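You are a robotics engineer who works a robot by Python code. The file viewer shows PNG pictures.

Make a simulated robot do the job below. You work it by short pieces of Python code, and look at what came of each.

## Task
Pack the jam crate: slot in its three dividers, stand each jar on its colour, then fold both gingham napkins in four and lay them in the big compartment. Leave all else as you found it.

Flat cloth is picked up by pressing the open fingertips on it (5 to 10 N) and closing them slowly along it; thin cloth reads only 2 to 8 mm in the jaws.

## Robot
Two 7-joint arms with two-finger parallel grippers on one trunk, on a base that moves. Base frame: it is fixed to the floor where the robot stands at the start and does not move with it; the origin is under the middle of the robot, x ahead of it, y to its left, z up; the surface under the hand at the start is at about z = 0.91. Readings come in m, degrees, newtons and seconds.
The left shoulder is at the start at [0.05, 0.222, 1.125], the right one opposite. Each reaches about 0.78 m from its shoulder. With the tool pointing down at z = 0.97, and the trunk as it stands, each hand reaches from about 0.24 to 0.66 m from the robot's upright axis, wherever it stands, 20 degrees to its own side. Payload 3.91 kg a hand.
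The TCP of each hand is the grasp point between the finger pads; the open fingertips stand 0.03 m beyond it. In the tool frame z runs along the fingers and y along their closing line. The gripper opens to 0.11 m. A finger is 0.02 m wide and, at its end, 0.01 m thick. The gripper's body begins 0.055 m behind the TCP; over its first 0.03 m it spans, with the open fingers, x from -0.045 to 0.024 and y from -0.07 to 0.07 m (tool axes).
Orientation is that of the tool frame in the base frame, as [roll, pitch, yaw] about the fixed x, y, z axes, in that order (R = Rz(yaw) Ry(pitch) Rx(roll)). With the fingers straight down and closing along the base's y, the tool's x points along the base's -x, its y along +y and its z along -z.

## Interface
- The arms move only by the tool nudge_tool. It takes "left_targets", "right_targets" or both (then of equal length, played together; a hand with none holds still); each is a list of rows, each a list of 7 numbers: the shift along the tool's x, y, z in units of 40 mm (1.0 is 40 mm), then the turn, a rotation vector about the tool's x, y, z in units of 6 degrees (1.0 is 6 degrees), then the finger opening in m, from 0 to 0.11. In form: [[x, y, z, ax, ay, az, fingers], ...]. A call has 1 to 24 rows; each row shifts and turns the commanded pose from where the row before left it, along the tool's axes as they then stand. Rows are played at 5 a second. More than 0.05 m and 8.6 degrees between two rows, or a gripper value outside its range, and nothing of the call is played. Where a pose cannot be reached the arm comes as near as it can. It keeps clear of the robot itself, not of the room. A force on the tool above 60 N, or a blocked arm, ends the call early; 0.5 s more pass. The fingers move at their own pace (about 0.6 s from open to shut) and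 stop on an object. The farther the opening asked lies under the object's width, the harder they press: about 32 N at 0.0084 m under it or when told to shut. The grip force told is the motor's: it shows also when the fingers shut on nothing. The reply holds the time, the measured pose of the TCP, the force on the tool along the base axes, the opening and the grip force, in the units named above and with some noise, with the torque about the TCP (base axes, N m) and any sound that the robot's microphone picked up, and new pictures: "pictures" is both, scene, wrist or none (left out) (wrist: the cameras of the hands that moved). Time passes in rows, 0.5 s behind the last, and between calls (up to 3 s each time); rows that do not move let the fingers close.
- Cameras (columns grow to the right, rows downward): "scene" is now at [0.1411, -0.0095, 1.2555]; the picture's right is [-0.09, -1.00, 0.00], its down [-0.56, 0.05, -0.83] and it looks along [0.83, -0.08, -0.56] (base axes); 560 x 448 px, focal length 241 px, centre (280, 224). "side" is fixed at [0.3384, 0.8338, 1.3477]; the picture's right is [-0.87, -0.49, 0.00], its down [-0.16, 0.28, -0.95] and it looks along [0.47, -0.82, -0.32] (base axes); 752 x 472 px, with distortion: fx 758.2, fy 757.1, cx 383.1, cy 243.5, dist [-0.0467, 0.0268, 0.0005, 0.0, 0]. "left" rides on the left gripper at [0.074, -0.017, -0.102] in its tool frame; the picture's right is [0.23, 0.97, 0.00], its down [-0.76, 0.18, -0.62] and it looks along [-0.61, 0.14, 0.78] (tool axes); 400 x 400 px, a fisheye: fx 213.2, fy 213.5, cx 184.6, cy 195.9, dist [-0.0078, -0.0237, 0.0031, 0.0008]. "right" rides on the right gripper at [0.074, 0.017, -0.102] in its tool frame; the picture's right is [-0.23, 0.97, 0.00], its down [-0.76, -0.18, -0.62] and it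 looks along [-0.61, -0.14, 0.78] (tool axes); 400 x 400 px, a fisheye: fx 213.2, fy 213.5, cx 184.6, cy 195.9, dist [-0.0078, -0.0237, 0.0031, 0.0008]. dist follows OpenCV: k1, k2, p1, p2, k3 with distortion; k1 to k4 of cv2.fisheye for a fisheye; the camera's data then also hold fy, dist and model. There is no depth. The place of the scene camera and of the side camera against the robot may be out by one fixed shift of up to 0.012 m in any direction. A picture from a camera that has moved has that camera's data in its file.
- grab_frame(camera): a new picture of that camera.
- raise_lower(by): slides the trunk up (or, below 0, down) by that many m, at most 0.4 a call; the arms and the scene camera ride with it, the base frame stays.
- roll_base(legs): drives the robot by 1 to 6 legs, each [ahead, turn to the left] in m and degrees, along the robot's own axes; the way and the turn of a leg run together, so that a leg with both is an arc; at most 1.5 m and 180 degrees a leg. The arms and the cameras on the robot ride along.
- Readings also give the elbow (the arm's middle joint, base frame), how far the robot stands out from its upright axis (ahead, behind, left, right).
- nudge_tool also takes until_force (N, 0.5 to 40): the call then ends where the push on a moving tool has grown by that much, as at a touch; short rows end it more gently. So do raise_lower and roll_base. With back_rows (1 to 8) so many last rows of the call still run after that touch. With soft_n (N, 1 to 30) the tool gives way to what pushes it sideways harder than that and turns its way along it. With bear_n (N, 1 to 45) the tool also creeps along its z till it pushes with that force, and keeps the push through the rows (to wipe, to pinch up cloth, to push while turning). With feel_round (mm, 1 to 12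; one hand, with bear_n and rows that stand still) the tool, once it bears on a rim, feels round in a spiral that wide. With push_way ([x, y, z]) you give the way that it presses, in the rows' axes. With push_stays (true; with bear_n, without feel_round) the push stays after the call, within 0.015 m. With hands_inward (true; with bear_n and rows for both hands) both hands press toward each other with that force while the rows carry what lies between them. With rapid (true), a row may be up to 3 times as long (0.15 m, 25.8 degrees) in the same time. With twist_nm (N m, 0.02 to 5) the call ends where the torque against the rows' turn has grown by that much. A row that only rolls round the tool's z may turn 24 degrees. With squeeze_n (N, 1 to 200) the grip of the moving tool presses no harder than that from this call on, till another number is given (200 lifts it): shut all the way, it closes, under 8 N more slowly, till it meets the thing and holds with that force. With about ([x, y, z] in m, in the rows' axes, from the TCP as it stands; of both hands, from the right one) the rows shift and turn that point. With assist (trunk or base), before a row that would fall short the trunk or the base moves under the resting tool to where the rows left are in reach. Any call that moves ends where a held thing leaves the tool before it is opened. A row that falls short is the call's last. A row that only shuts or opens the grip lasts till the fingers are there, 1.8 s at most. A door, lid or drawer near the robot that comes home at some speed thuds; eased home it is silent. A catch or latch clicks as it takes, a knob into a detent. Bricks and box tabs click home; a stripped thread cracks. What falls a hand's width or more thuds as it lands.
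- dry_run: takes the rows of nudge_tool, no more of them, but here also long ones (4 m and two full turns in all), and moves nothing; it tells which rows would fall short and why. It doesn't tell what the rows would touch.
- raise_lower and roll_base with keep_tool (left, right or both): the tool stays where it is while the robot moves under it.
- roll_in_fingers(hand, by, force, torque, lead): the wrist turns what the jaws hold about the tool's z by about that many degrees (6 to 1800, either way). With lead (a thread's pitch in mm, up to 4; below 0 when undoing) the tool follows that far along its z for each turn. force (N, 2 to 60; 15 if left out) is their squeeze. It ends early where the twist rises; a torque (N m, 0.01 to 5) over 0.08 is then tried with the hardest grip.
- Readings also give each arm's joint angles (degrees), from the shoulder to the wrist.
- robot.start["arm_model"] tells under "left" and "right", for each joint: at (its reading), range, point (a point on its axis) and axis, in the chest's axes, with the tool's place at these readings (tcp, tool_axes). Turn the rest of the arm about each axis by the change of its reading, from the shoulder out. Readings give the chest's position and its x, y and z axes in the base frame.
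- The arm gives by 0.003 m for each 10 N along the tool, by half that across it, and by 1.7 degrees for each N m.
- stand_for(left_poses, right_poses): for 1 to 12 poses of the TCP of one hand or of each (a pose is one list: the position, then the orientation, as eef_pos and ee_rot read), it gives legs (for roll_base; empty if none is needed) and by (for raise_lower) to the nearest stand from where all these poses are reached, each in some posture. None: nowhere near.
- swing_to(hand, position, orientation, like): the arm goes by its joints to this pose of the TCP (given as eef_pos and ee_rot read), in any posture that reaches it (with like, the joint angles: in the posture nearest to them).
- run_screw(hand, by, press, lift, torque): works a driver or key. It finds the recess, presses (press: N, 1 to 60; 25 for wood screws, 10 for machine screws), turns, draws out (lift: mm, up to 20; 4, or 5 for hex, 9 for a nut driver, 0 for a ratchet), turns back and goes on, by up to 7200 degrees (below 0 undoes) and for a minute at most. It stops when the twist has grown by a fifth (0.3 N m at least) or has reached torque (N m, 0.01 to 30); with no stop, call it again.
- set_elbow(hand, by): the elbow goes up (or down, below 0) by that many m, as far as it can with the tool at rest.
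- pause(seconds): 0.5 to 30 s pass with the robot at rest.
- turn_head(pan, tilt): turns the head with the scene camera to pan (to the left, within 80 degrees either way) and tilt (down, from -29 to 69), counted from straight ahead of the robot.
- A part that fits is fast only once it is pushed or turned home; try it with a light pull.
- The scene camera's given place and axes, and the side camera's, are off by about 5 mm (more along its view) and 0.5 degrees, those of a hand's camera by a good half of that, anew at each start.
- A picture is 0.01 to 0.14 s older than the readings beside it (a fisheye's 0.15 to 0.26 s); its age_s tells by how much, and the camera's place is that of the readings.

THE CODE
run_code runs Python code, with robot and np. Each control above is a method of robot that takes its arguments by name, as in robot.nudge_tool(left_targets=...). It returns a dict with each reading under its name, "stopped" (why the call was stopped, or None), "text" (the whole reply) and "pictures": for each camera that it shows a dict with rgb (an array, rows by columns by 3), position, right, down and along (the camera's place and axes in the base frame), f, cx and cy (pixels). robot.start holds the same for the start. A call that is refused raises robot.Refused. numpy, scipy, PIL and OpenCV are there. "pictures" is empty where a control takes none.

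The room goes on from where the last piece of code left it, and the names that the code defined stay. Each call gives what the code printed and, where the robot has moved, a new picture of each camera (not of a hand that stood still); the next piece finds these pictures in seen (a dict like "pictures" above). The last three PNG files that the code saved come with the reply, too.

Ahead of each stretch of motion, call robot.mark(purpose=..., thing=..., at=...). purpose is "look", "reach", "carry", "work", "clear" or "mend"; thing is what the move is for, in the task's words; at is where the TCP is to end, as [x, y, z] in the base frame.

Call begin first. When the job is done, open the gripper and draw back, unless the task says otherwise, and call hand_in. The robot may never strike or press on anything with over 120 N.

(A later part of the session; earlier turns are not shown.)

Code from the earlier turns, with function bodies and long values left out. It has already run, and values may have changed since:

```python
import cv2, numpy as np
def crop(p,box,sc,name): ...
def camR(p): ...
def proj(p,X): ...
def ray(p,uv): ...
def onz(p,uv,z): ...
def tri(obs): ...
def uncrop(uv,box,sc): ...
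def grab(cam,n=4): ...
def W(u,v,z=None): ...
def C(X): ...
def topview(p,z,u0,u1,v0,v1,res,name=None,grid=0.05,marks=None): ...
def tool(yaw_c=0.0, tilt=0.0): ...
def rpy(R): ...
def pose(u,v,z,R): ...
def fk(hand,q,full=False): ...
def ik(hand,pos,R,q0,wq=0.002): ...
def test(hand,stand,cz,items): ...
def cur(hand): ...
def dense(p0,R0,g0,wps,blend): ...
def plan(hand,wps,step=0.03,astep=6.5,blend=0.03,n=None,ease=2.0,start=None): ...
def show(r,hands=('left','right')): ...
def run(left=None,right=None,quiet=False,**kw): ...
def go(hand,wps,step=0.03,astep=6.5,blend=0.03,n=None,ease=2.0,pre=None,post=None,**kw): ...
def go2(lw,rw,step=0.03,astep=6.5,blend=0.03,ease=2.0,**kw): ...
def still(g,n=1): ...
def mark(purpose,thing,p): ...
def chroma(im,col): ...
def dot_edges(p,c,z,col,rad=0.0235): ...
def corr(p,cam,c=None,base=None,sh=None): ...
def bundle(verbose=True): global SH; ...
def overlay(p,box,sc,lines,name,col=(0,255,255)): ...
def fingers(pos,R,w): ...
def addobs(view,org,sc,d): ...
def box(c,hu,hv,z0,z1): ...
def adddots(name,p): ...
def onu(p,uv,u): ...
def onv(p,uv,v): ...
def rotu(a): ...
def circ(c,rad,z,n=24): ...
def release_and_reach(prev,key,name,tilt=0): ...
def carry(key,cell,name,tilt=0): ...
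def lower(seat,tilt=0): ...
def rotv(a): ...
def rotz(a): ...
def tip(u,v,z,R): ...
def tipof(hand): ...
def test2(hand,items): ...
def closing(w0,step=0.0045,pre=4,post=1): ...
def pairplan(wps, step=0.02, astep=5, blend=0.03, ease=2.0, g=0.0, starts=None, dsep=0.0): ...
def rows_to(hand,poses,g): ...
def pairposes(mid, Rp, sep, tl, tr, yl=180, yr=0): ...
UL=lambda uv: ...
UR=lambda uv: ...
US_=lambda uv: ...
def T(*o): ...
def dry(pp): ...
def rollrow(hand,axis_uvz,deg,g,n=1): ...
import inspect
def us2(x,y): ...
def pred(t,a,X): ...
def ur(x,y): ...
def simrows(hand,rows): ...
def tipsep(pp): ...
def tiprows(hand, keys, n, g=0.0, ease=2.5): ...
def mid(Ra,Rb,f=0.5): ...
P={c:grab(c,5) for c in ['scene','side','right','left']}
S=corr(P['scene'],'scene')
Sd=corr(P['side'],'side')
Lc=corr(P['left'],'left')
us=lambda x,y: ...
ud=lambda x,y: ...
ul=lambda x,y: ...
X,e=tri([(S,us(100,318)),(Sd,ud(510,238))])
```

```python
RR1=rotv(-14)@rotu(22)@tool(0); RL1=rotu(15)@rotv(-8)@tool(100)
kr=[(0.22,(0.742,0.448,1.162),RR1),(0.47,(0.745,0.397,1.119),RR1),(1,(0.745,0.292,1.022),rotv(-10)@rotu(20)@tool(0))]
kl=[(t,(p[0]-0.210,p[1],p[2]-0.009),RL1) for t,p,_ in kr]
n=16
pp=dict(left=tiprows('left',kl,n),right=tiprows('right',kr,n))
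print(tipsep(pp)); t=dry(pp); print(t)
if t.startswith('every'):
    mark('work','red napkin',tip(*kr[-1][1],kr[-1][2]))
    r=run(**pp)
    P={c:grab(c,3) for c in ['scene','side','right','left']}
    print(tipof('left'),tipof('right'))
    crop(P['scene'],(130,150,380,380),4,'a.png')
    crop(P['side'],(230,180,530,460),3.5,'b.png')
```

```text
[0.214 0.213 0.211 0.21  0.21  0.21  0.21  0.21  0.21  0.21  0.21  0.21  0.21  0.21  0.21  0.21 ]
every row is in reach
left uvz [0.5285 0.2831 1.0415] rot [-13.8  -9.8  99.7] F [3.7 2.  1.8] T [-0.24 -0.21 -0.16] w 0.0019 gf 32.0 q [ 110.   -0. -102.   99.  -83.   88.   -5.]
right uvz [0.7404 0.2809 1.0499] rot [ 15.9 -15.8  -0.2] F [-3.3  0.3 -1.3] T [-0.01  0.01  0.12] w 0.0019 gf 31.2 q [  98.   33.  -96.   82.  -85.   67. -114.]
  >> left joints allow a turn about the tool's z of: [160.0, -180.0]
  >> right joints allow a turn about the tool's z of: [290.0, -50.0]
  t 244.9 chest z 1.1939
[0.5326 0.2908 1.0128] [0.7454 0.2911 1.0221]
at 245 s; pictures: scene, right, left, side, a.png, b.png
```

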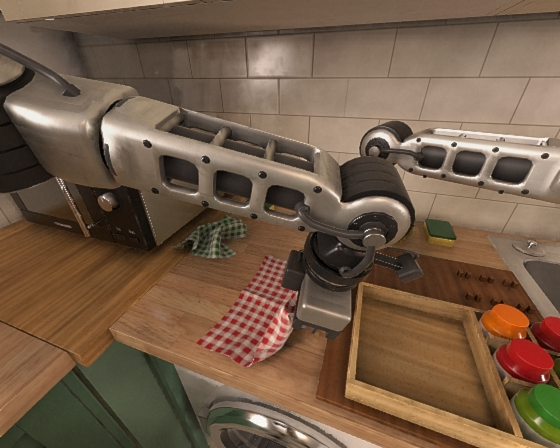

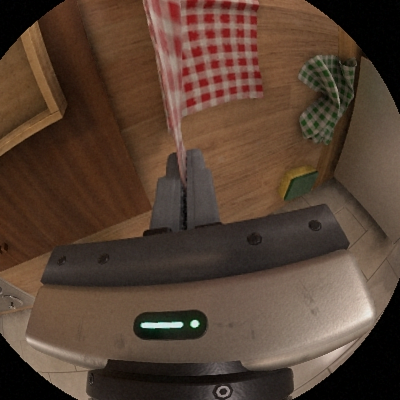

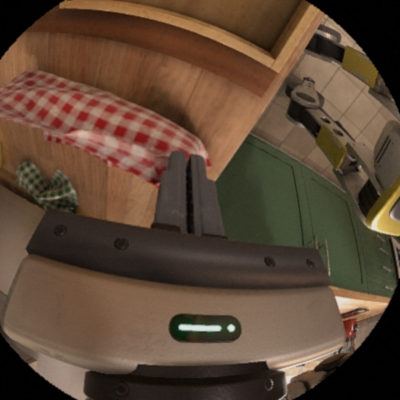

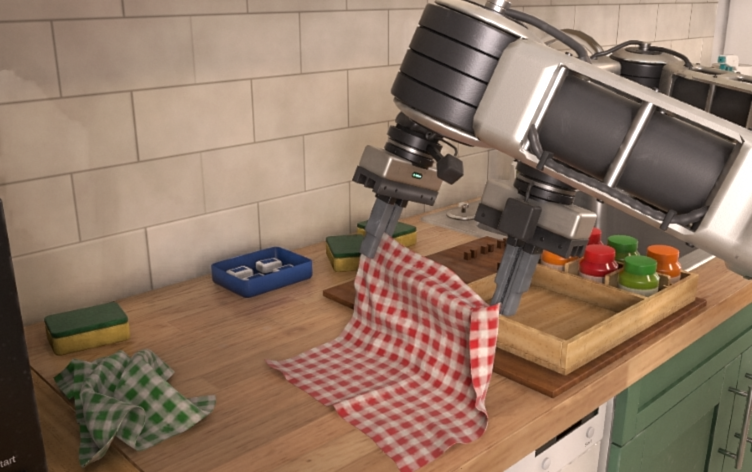

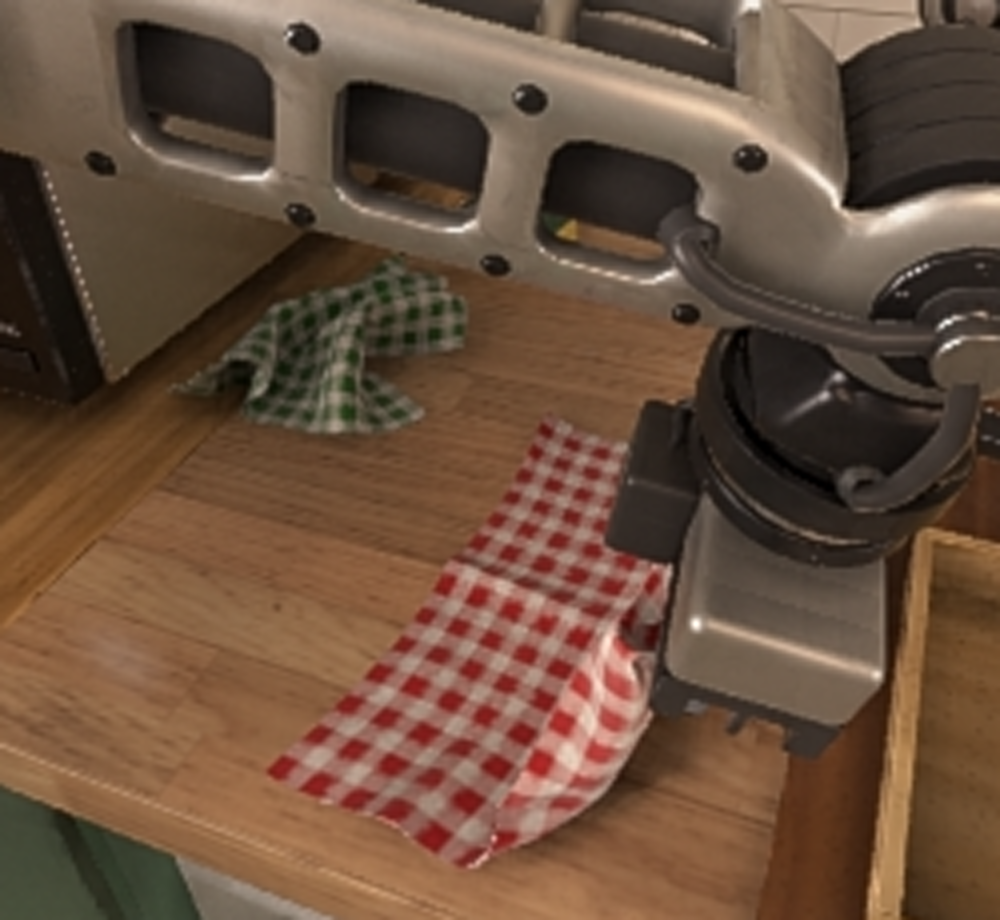

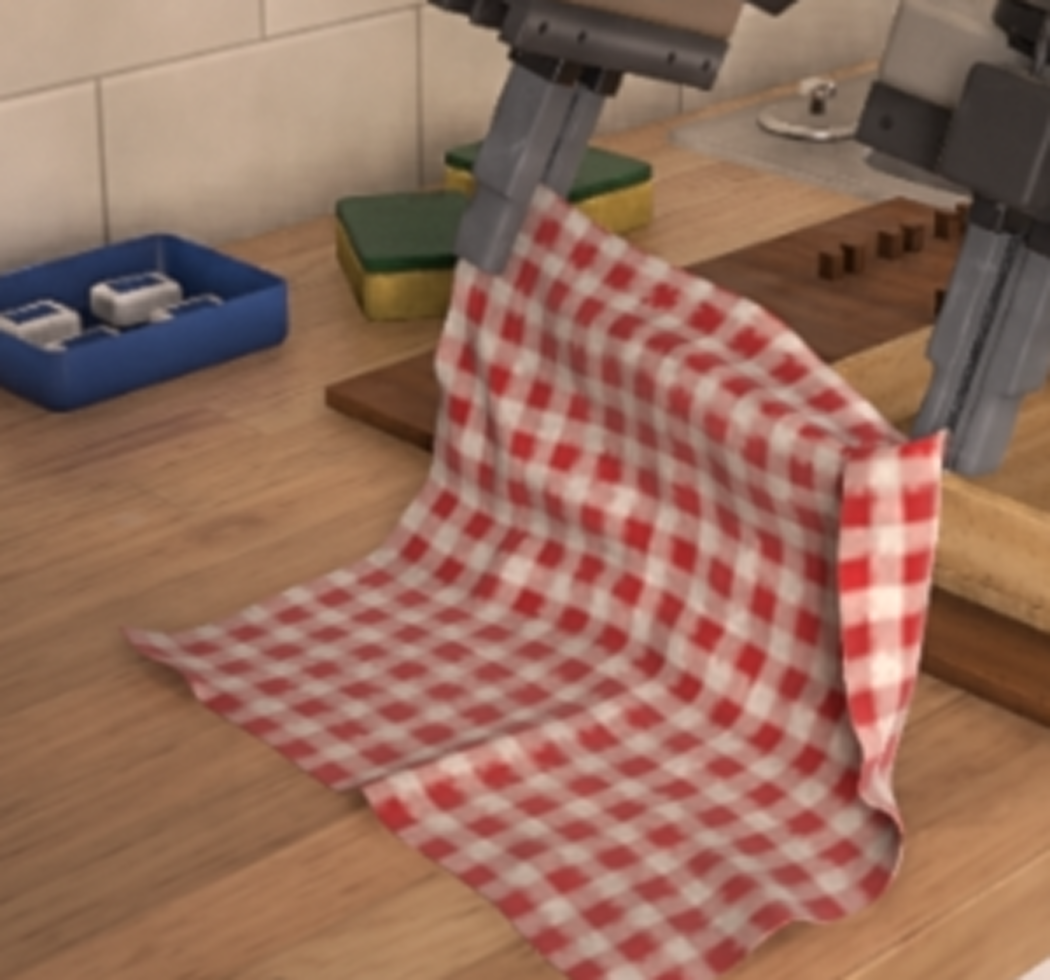

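```python
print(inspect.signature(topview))
P={c:grab(c,5) for c in ['scene','side','right']}
topview(corr(P['scene'],'scene'),0.912,0.44,0.80,0.24,0.54,0.0004,'a.png')
topview(corr(P['side'],'side'),0.912,0.44,0.80,0.24,0.54,0.0004,'b.png')
topview(corr(P['right'],'right'),0.912,0.44,0.80,0.24,0.54,0.0004,'c.png')
```

```text
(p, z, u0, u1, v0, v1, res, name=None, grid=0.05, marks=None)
at 245 s; pictures: a.png, b.png, c.png
```

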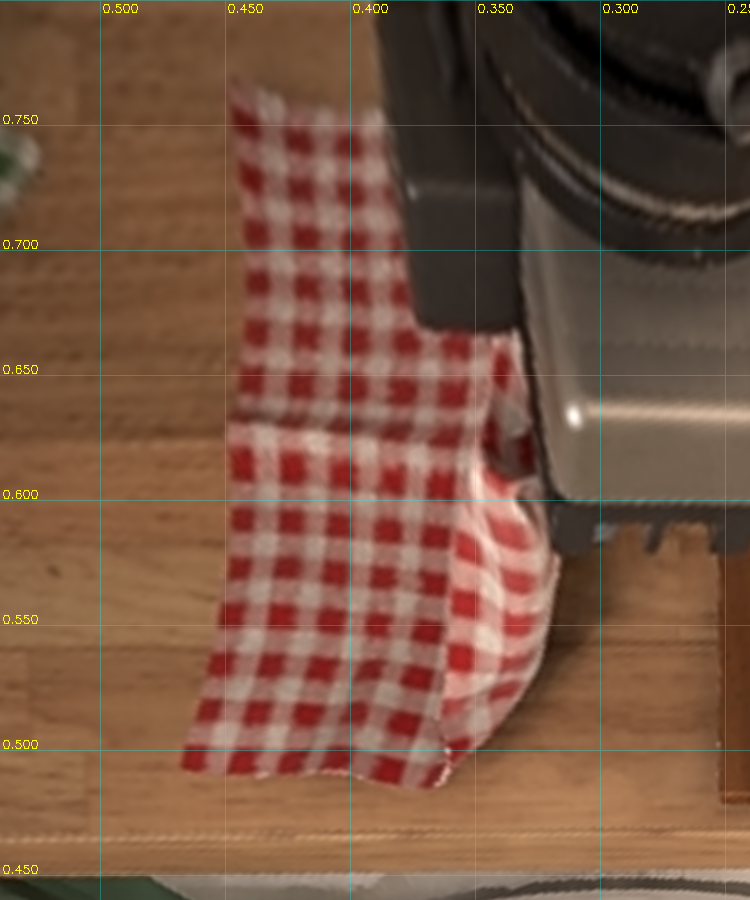

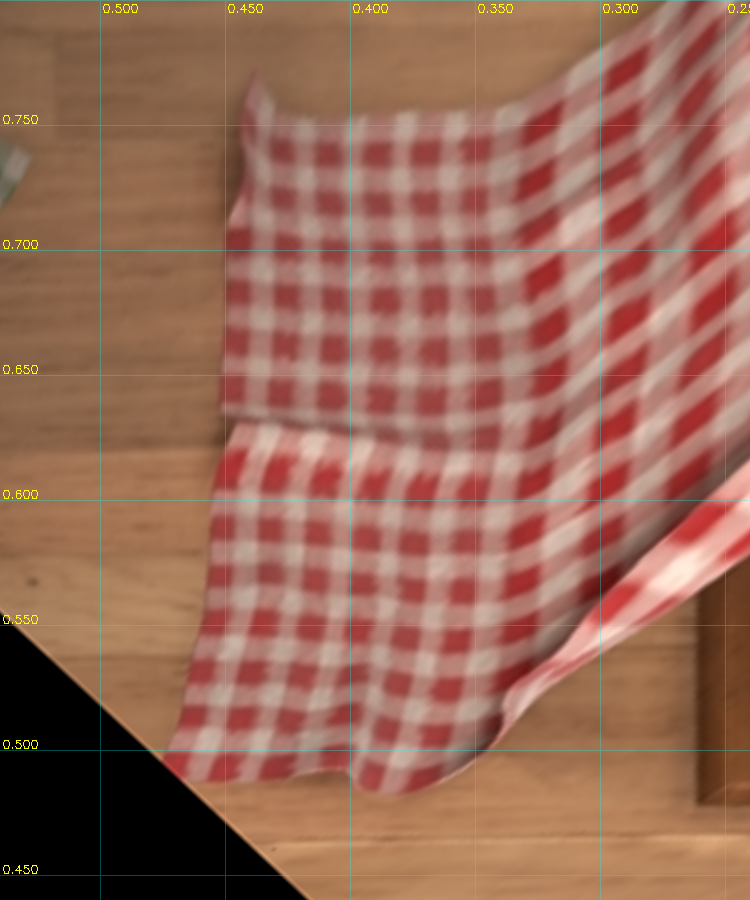

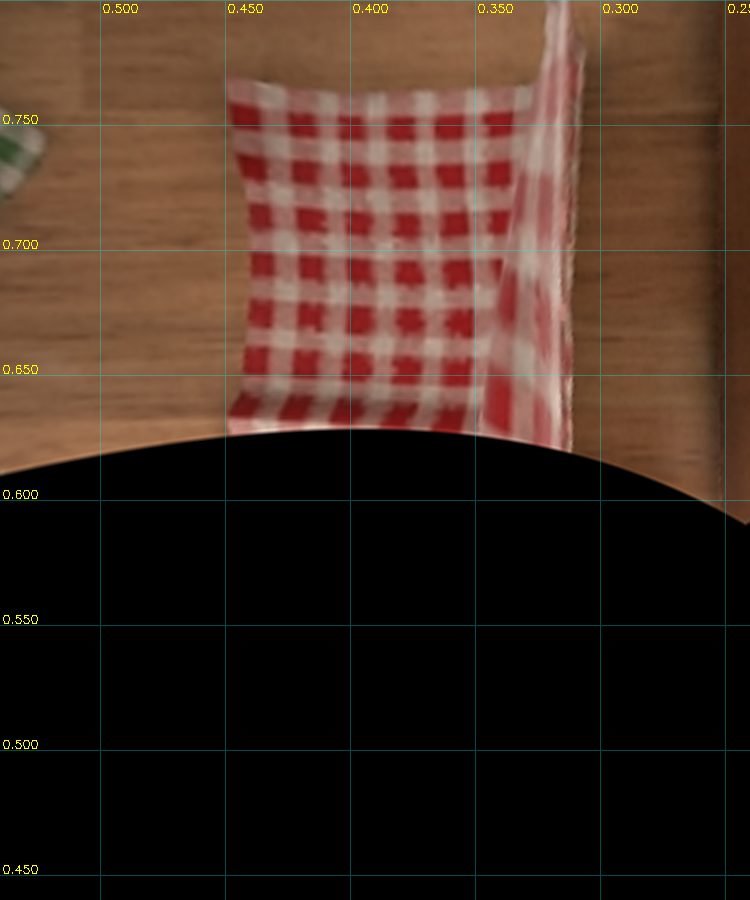

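```python
RR2=rotv(-15)@rotu(-3)@tool(-3); RL2=rotu(-10)@rotv(-6)@tool(95)
Ra=cur('right')[1]; La=cur('left')[1]
kr=[(0.3,(0.745,0.333,1.008),mid(Ra,RR2,0.35)),(0.65,(0.746,0.372,0.968),mid(Ra,RR2,0.75)),(1,(0.747,0.390,0.923),RR2)]
kl=[(0.3,(0.534,0.336,1.000),mid(La,RL2,0.35)),(0.65,(0.535,0.378,0.963),mid(La,RL2,0.75)),(1,(0.536,0.400,0.921),RL2)]
n=11
pp=dict(left=tiprows('left',kl,n),right=tiprows('right',kr,n))
print(tipsep(pp)); t=dry(pp); print(t)
if t.startswith('every'):
    mark('work','red napkin',tip(*kr[-1][1],kr[-1][2]))
    r=run(**pp)
    P={c:grab(c,3) for c in ['scene','side','right','left']}
    print(tipof('left'),tipof('right'))
    topview(corr(P['scene'],'scene'),0.914,0.44,0.80,0.24,0.54,0.0004,'a.png')
    crop(P['side'],(230,250,560,472),3.5,'b.png')
    topview(corr(P['right'],'right'),0.914,0.44,0.80,0.24,0.54,0.0004,'c.png')
```

```text
[0.213 0.212 0.212 0.211 0.211 0.211 0.211 0.211 0.211 0.211 0.211]
every row is in reach
left uvz [0.5316 0.4058 0.9499] rot [-1.4 11.8 95.8] F [1.  0.1 1.5] T [ 0.14 -0.38  0.01] w 0.0019 gf 32.4 q [  93.   34. -105.  108.  -90.   65.  -31.]
right uvz [0.741  0.3909 0.953 ] rot [ -6.5 -13.5  -2.7] F [-2.5 -0.9  0.3] T [-0.02 -0.15  0.04] w 0.0019 gf 32.2 q [  89.   -7. -106.   38.  -93.   76. -110.]
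  >> left joints allow a turn about the tool's z of: [140.0, -200.0]
  >> right joints allow a turn about the tool's z of: [280.0, -60.0]
  t 247.6 chest z 1.1939
[0.5347 0.4005 0.9205] [0.7486 0.3894 0.924 ]
at 248 s; pictures: scene, right, left, side, a.png, b.png, c.png
```

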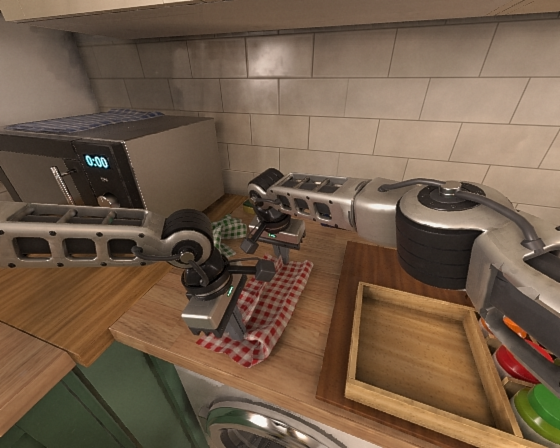

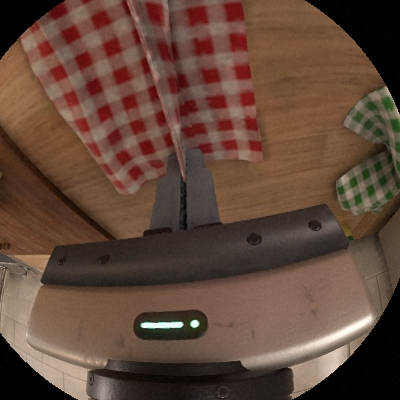

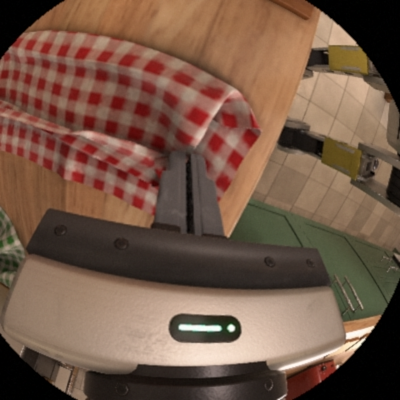

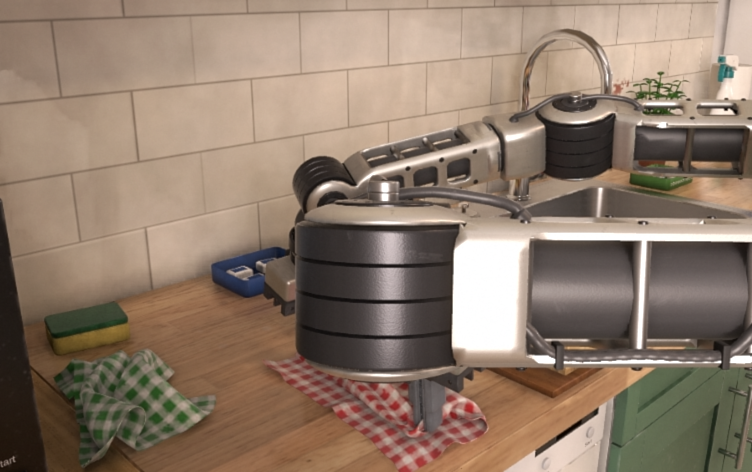

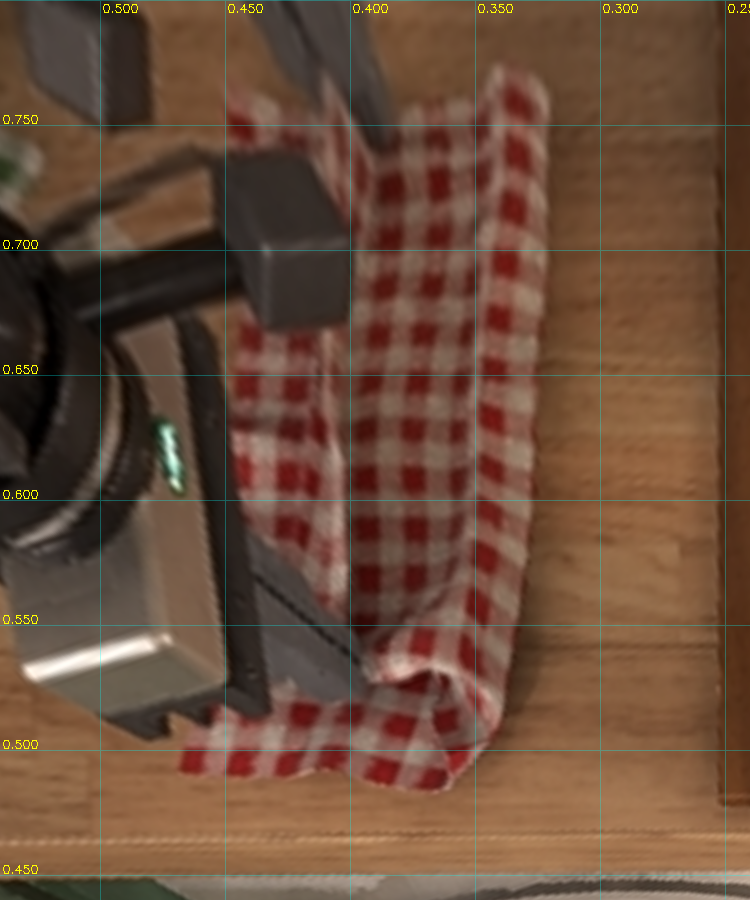

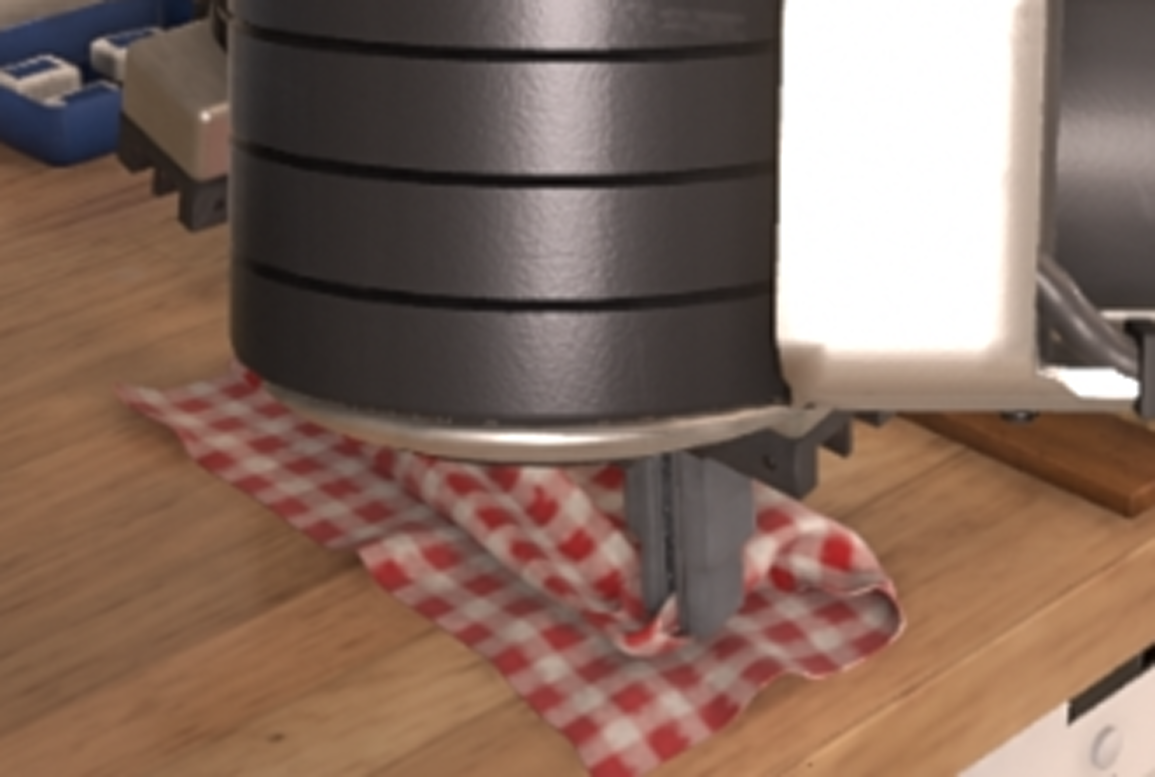

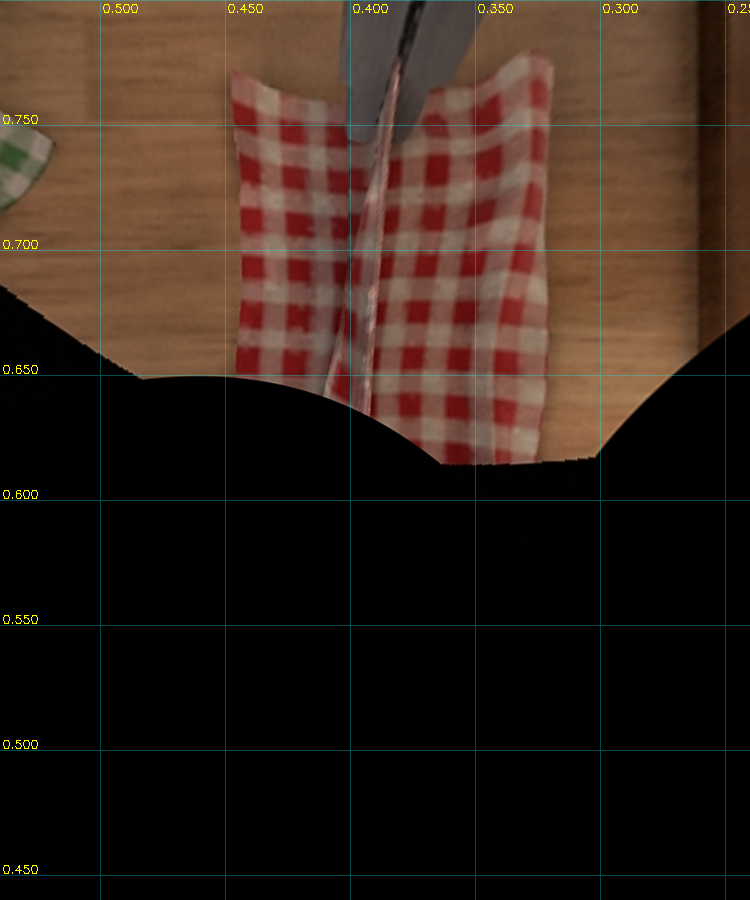

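```python
P={c:grab(c,6) for c in ['scene','side','right','left']}
crop(P['scene'],(190,270,310,375),9,'a.png')
crop(P['side'],(340,370,500,472),7,'b.png')
crop(P['left'],(90,60,280,240),6,'c.png')
```

```text
at 248 s; pictures: a.png, b.png, c.png
```

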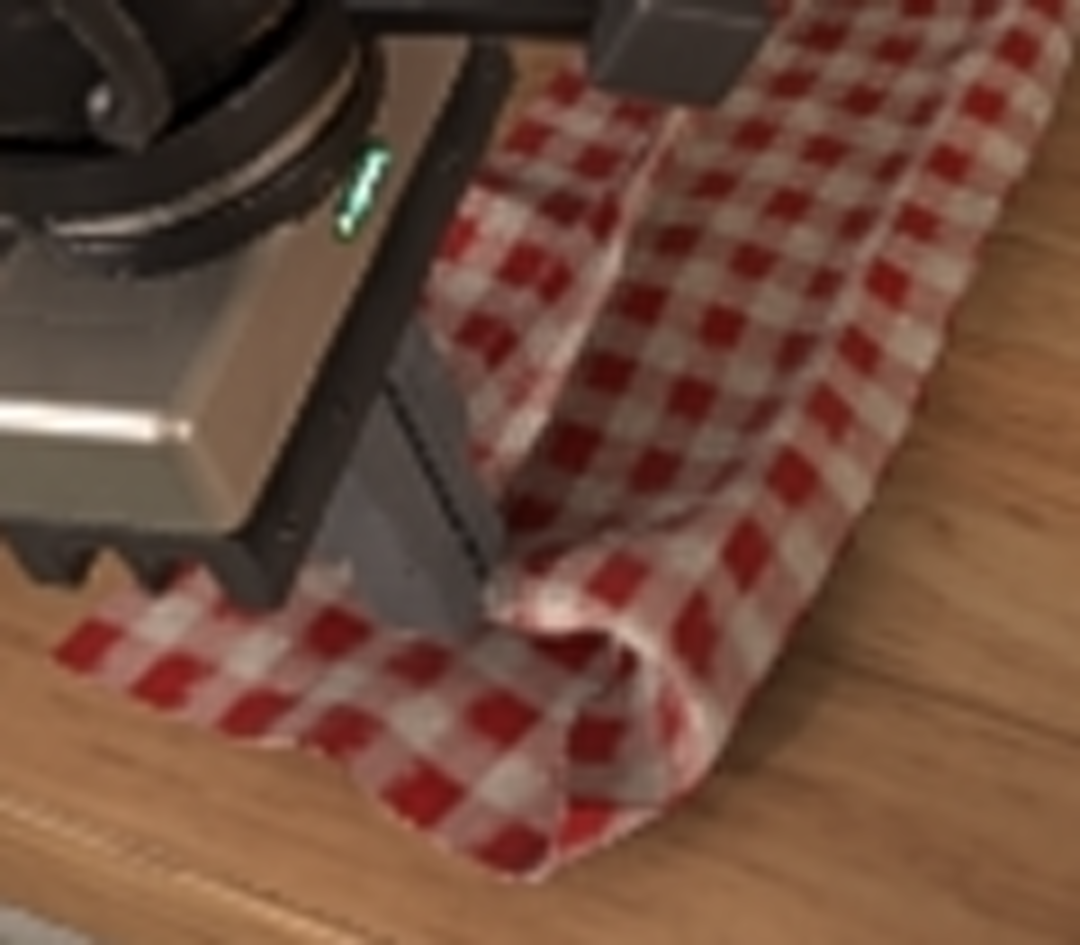

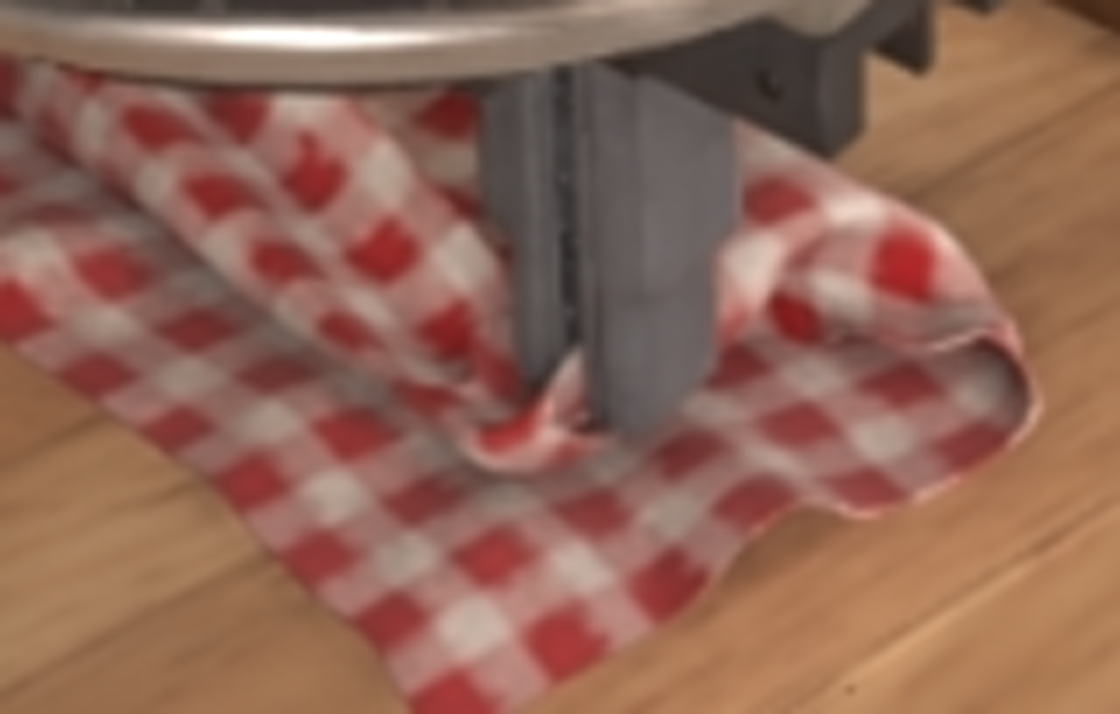

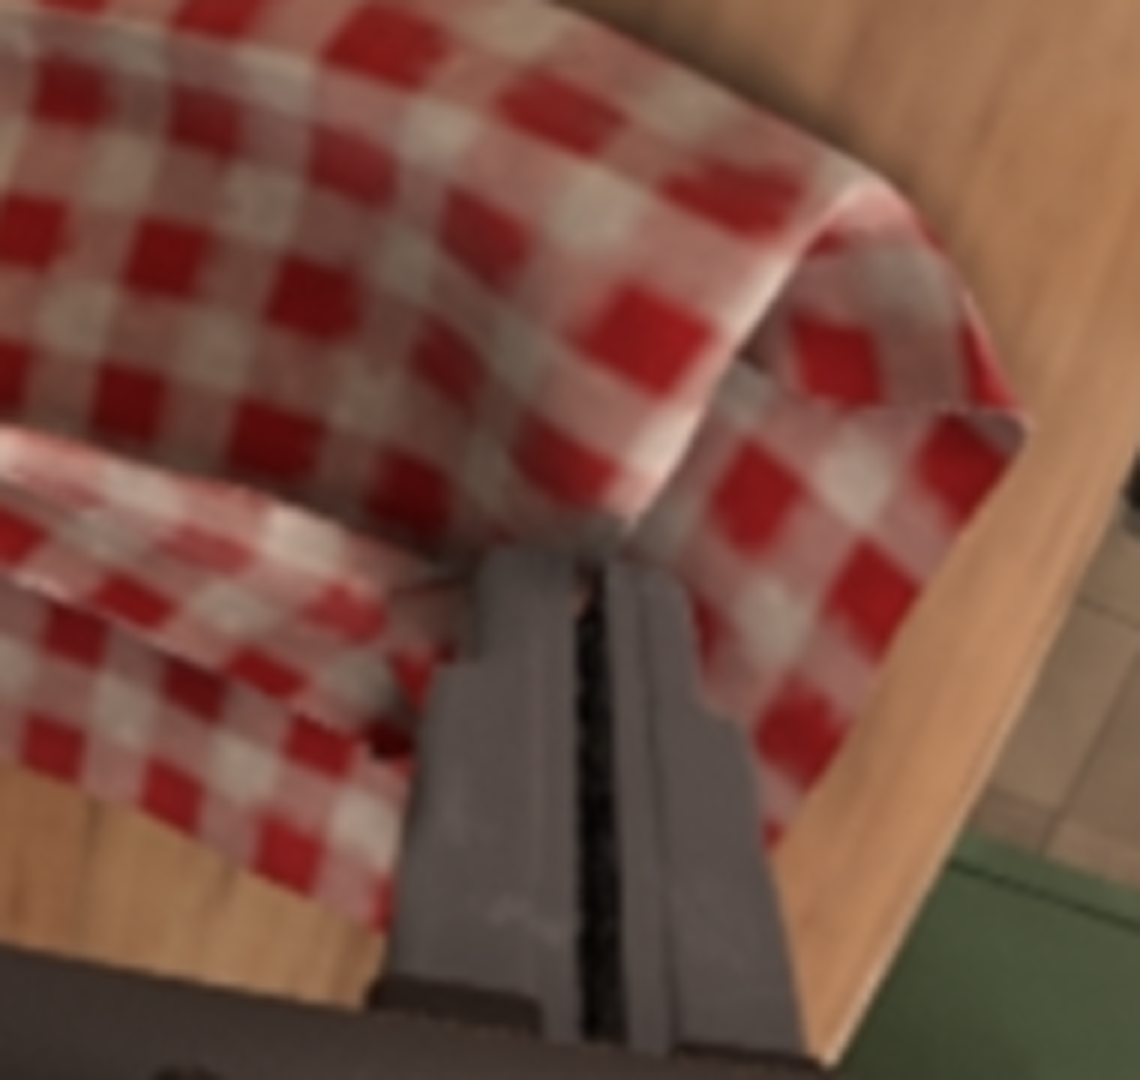

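```python
Rw=rotu(22)@tool(-90)
Ra=cur('right')[1]
kr=[(0.08,(0.748,0.397,0.922),Ra),(0.2,(0.748,0.402,0.922),Ra),(0.36,(0.746,0.425,0.935),rotu(6)@Ra),(0.52,(0.74,0.41,0.975),rotu(12)@Ra),(1.0,(0.68,0.26,1.02),rotu(20)@rotv(-8)@tool(-50))]
g=lambda t: 0.0 if t<0.07 else (0.02 if t<0.55 else 0.045)
rows=tiprows('right',kr,22,g=g)
print(np.abs(np.array(rows)).max(0)); t=dry(dict(left=None,right=rows)) if False else robot.dry_run(right_targets=rows)['text']; print(t)
RL3=rotv(35)@rotu(-10)@tool(95)
test2('left',[(tip(0.52,0.395,0.965,RL3),RL3),(tip(0.535,0.41,0.925,RL3),RL3)])
```

```text
[0.2124 0.5221 0.3788 0.3078 0.1971 0.8523 0.045 ]
every row is in reach
left [0.5369 0.4002 0.9892] [  92.   14. -104.   68.  -55.  102.  -48.] err 0.0 0.0
left [0.5519 0.4152 0.9492] [  88.   11. -106.   60.  -58.  101.  -55.] err 0.0 0.0
at 248 s; pictures: scene, side
```

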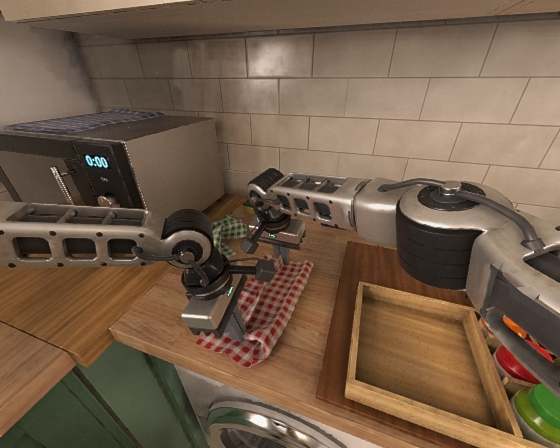

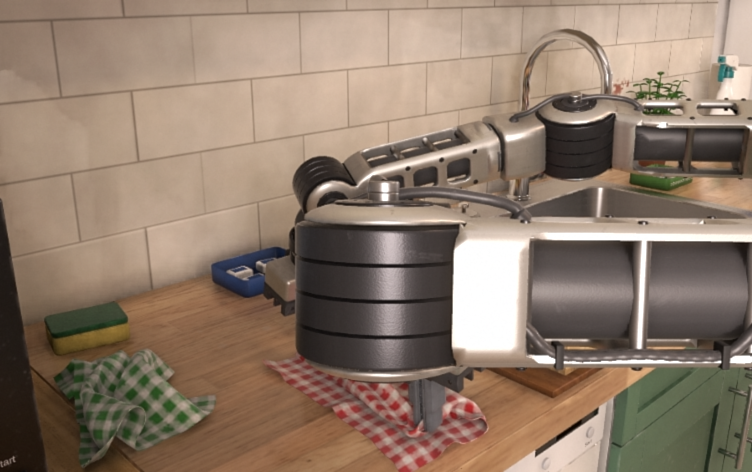

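```python
kr[-1]=(1.0,(0.68,0.245,1.02),rotu(20)@rotv(-8)@tool(-50))
rows=tiprows('right',kr,22,g=g)
mark('clear','red napkin',tip(*kr[-1][1],kr[-1][2]))
r=run(right=rows)
P={c:grab(c,4) for c in ['scene','side','right','left']}
crop(P['scene'],(170,230,340,380),6,'a.png')
crop(P['side'],(250,330,510,472),4,'b.png')
crop(P['left'],(0,20,280,240),4,'c.png')
```

```text
right uvz [0.6755 0.2353 1.0481] rot [ 21.    4.  -50.8] F [ 0.6 -0.3 -1.2] T [ 0.13 -0.08 -0.04] w 0.0448 gf 0.0 q [101.  45. -98. 103. -87.  67. -51.]
  >> right joints allow a turn about the tool's z of: [220.0, -120.0]
  t 252.6 chest z 1.1936
at 253 s; pictures: scene, right, side, a.png, b.png, c.png
```

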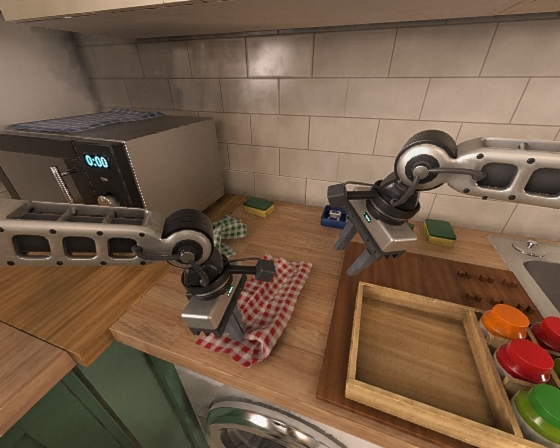

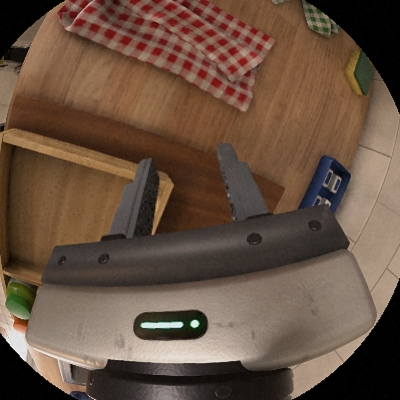

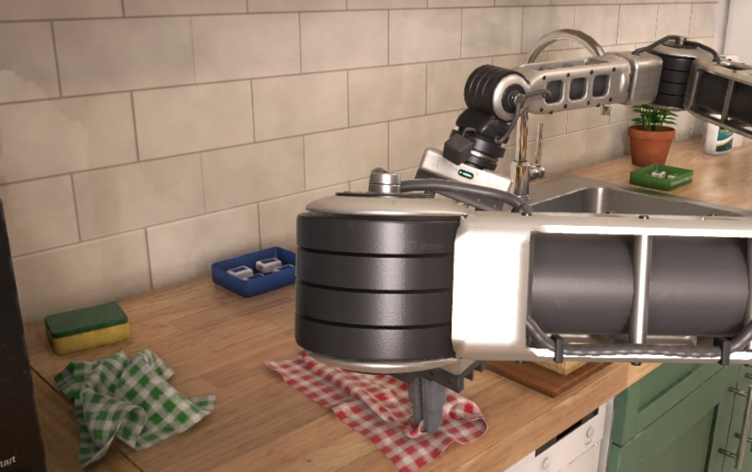

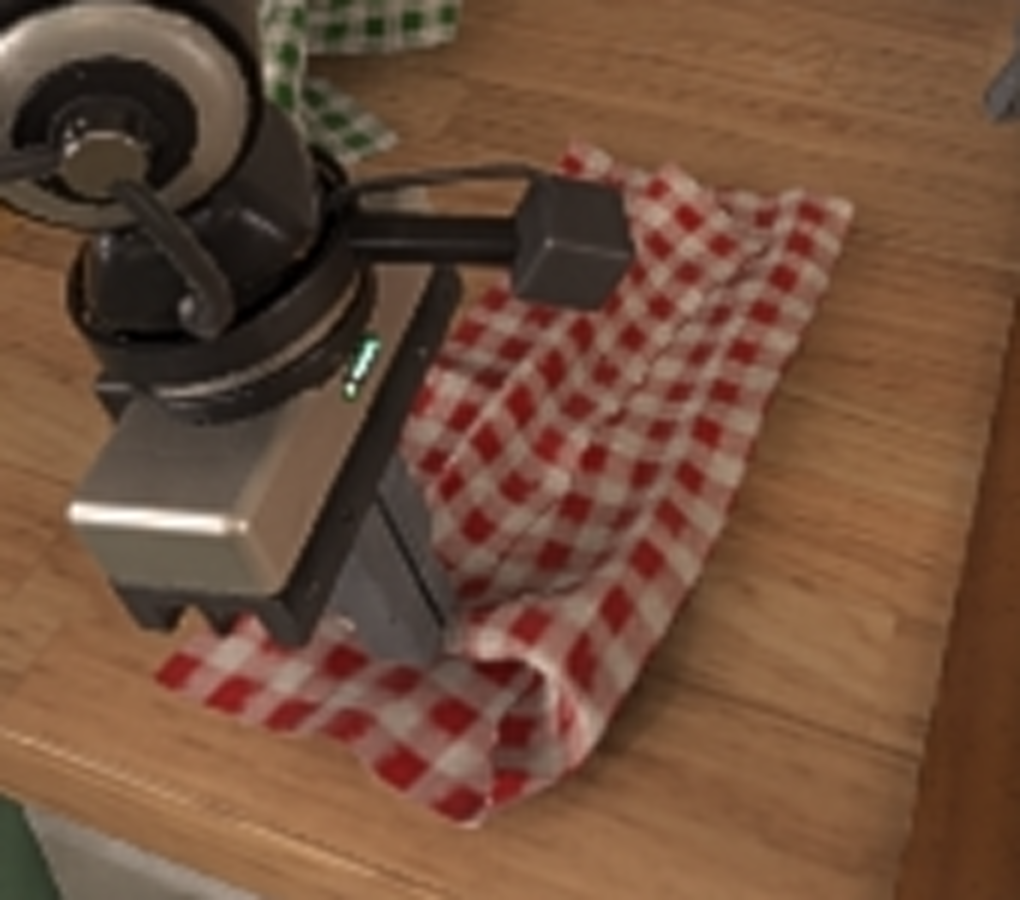

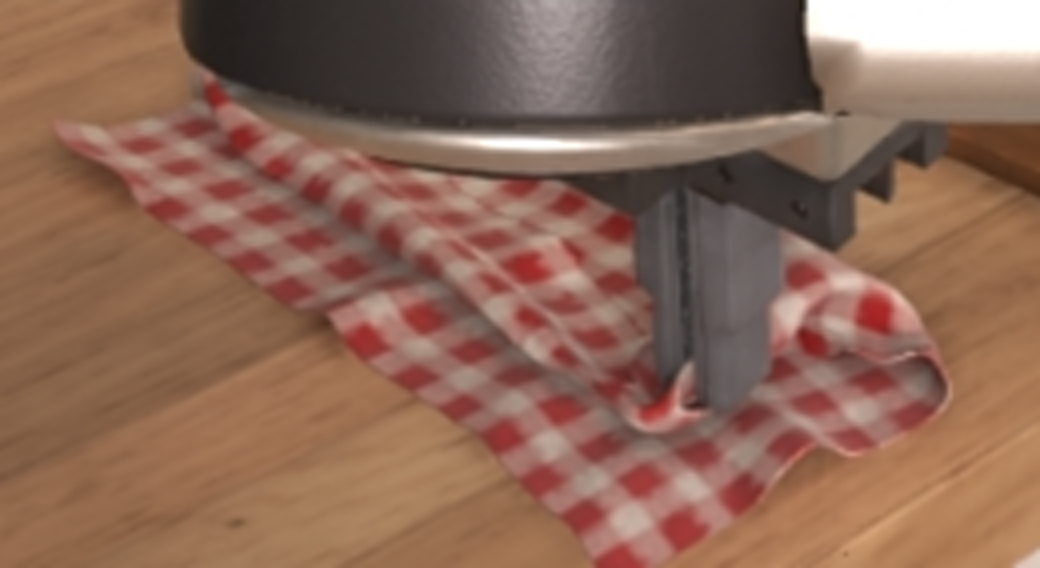

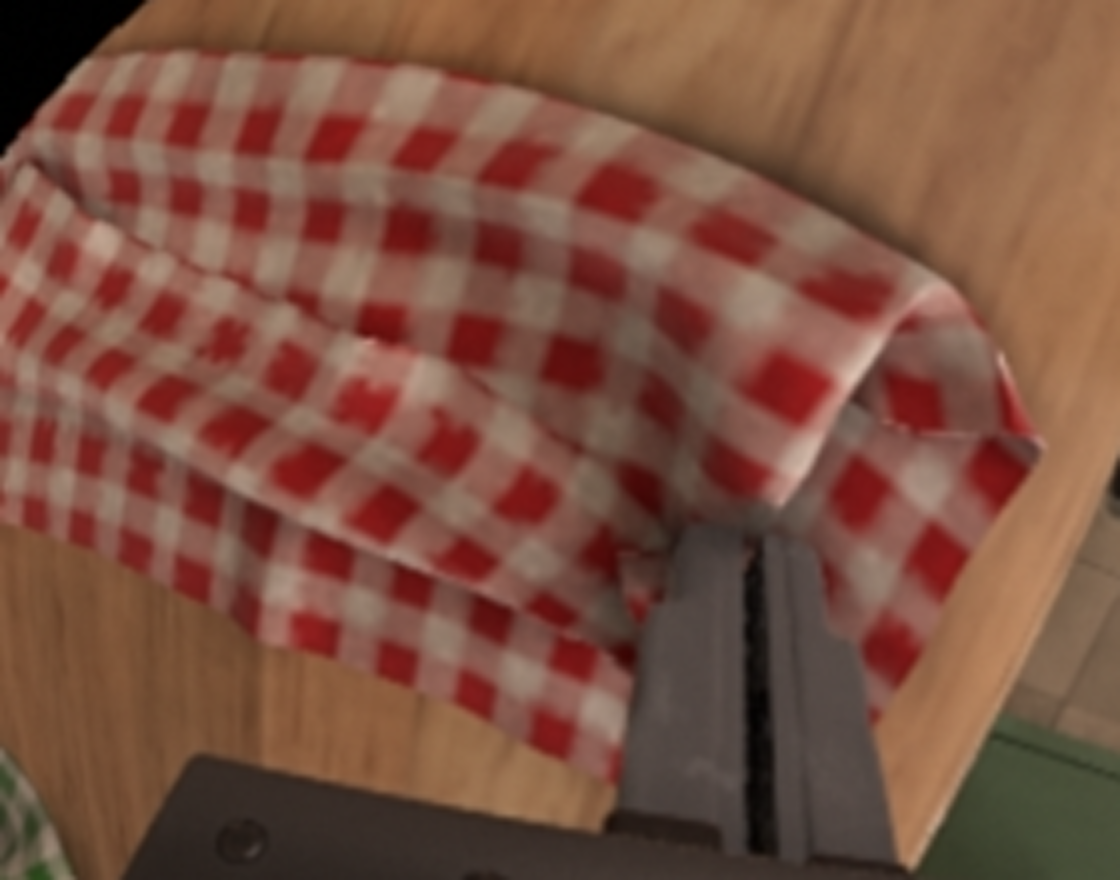

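```python
RL3=rotv(35)@rotu(-5)@tool(95)
kl=[(0.5,(0.532,0.39,0.955),mid(cur('left')[1],RL3,0.4)),(1,(0.525,0.385,0.972),RL3)]
rows=tiprows('left',kl,9)
t=robot.dry_run(left_targets=rows)['text']; print(t)
if t.startswith('every'):
    mark('mend','red napkin',tip(*kl[-1][1],RL3))
    r=run(left=rows)
    P={c:grab(c,4) for c in ['scene','side','right','left']}
    crop(P['scene'],(170,230,340,380),6,'a.png')
    crop(P['side'],(250,300,510,472),4,'b.png')
    crop(P['left'],(0,20,280,240),4,'c.png')
```

```text
every row is in reach
left uvz [0.5421 0.3871 0.9971] rot [34.3 -8.9 93.3] F [-0.5 -0.2 -0.5] T [ 0.23 -0.3  -0.06] w 0.0019 gf 32.6 q [  92.    9. -103.   66.  -58.  105.  -47.]
  >> left joints allow a turn about the tool's z of: [130.0, -240.0]
  t 254.6 chest z 1.1936
at 255 s; pictures: scene, left, side, a.png, b.png, c.png
```

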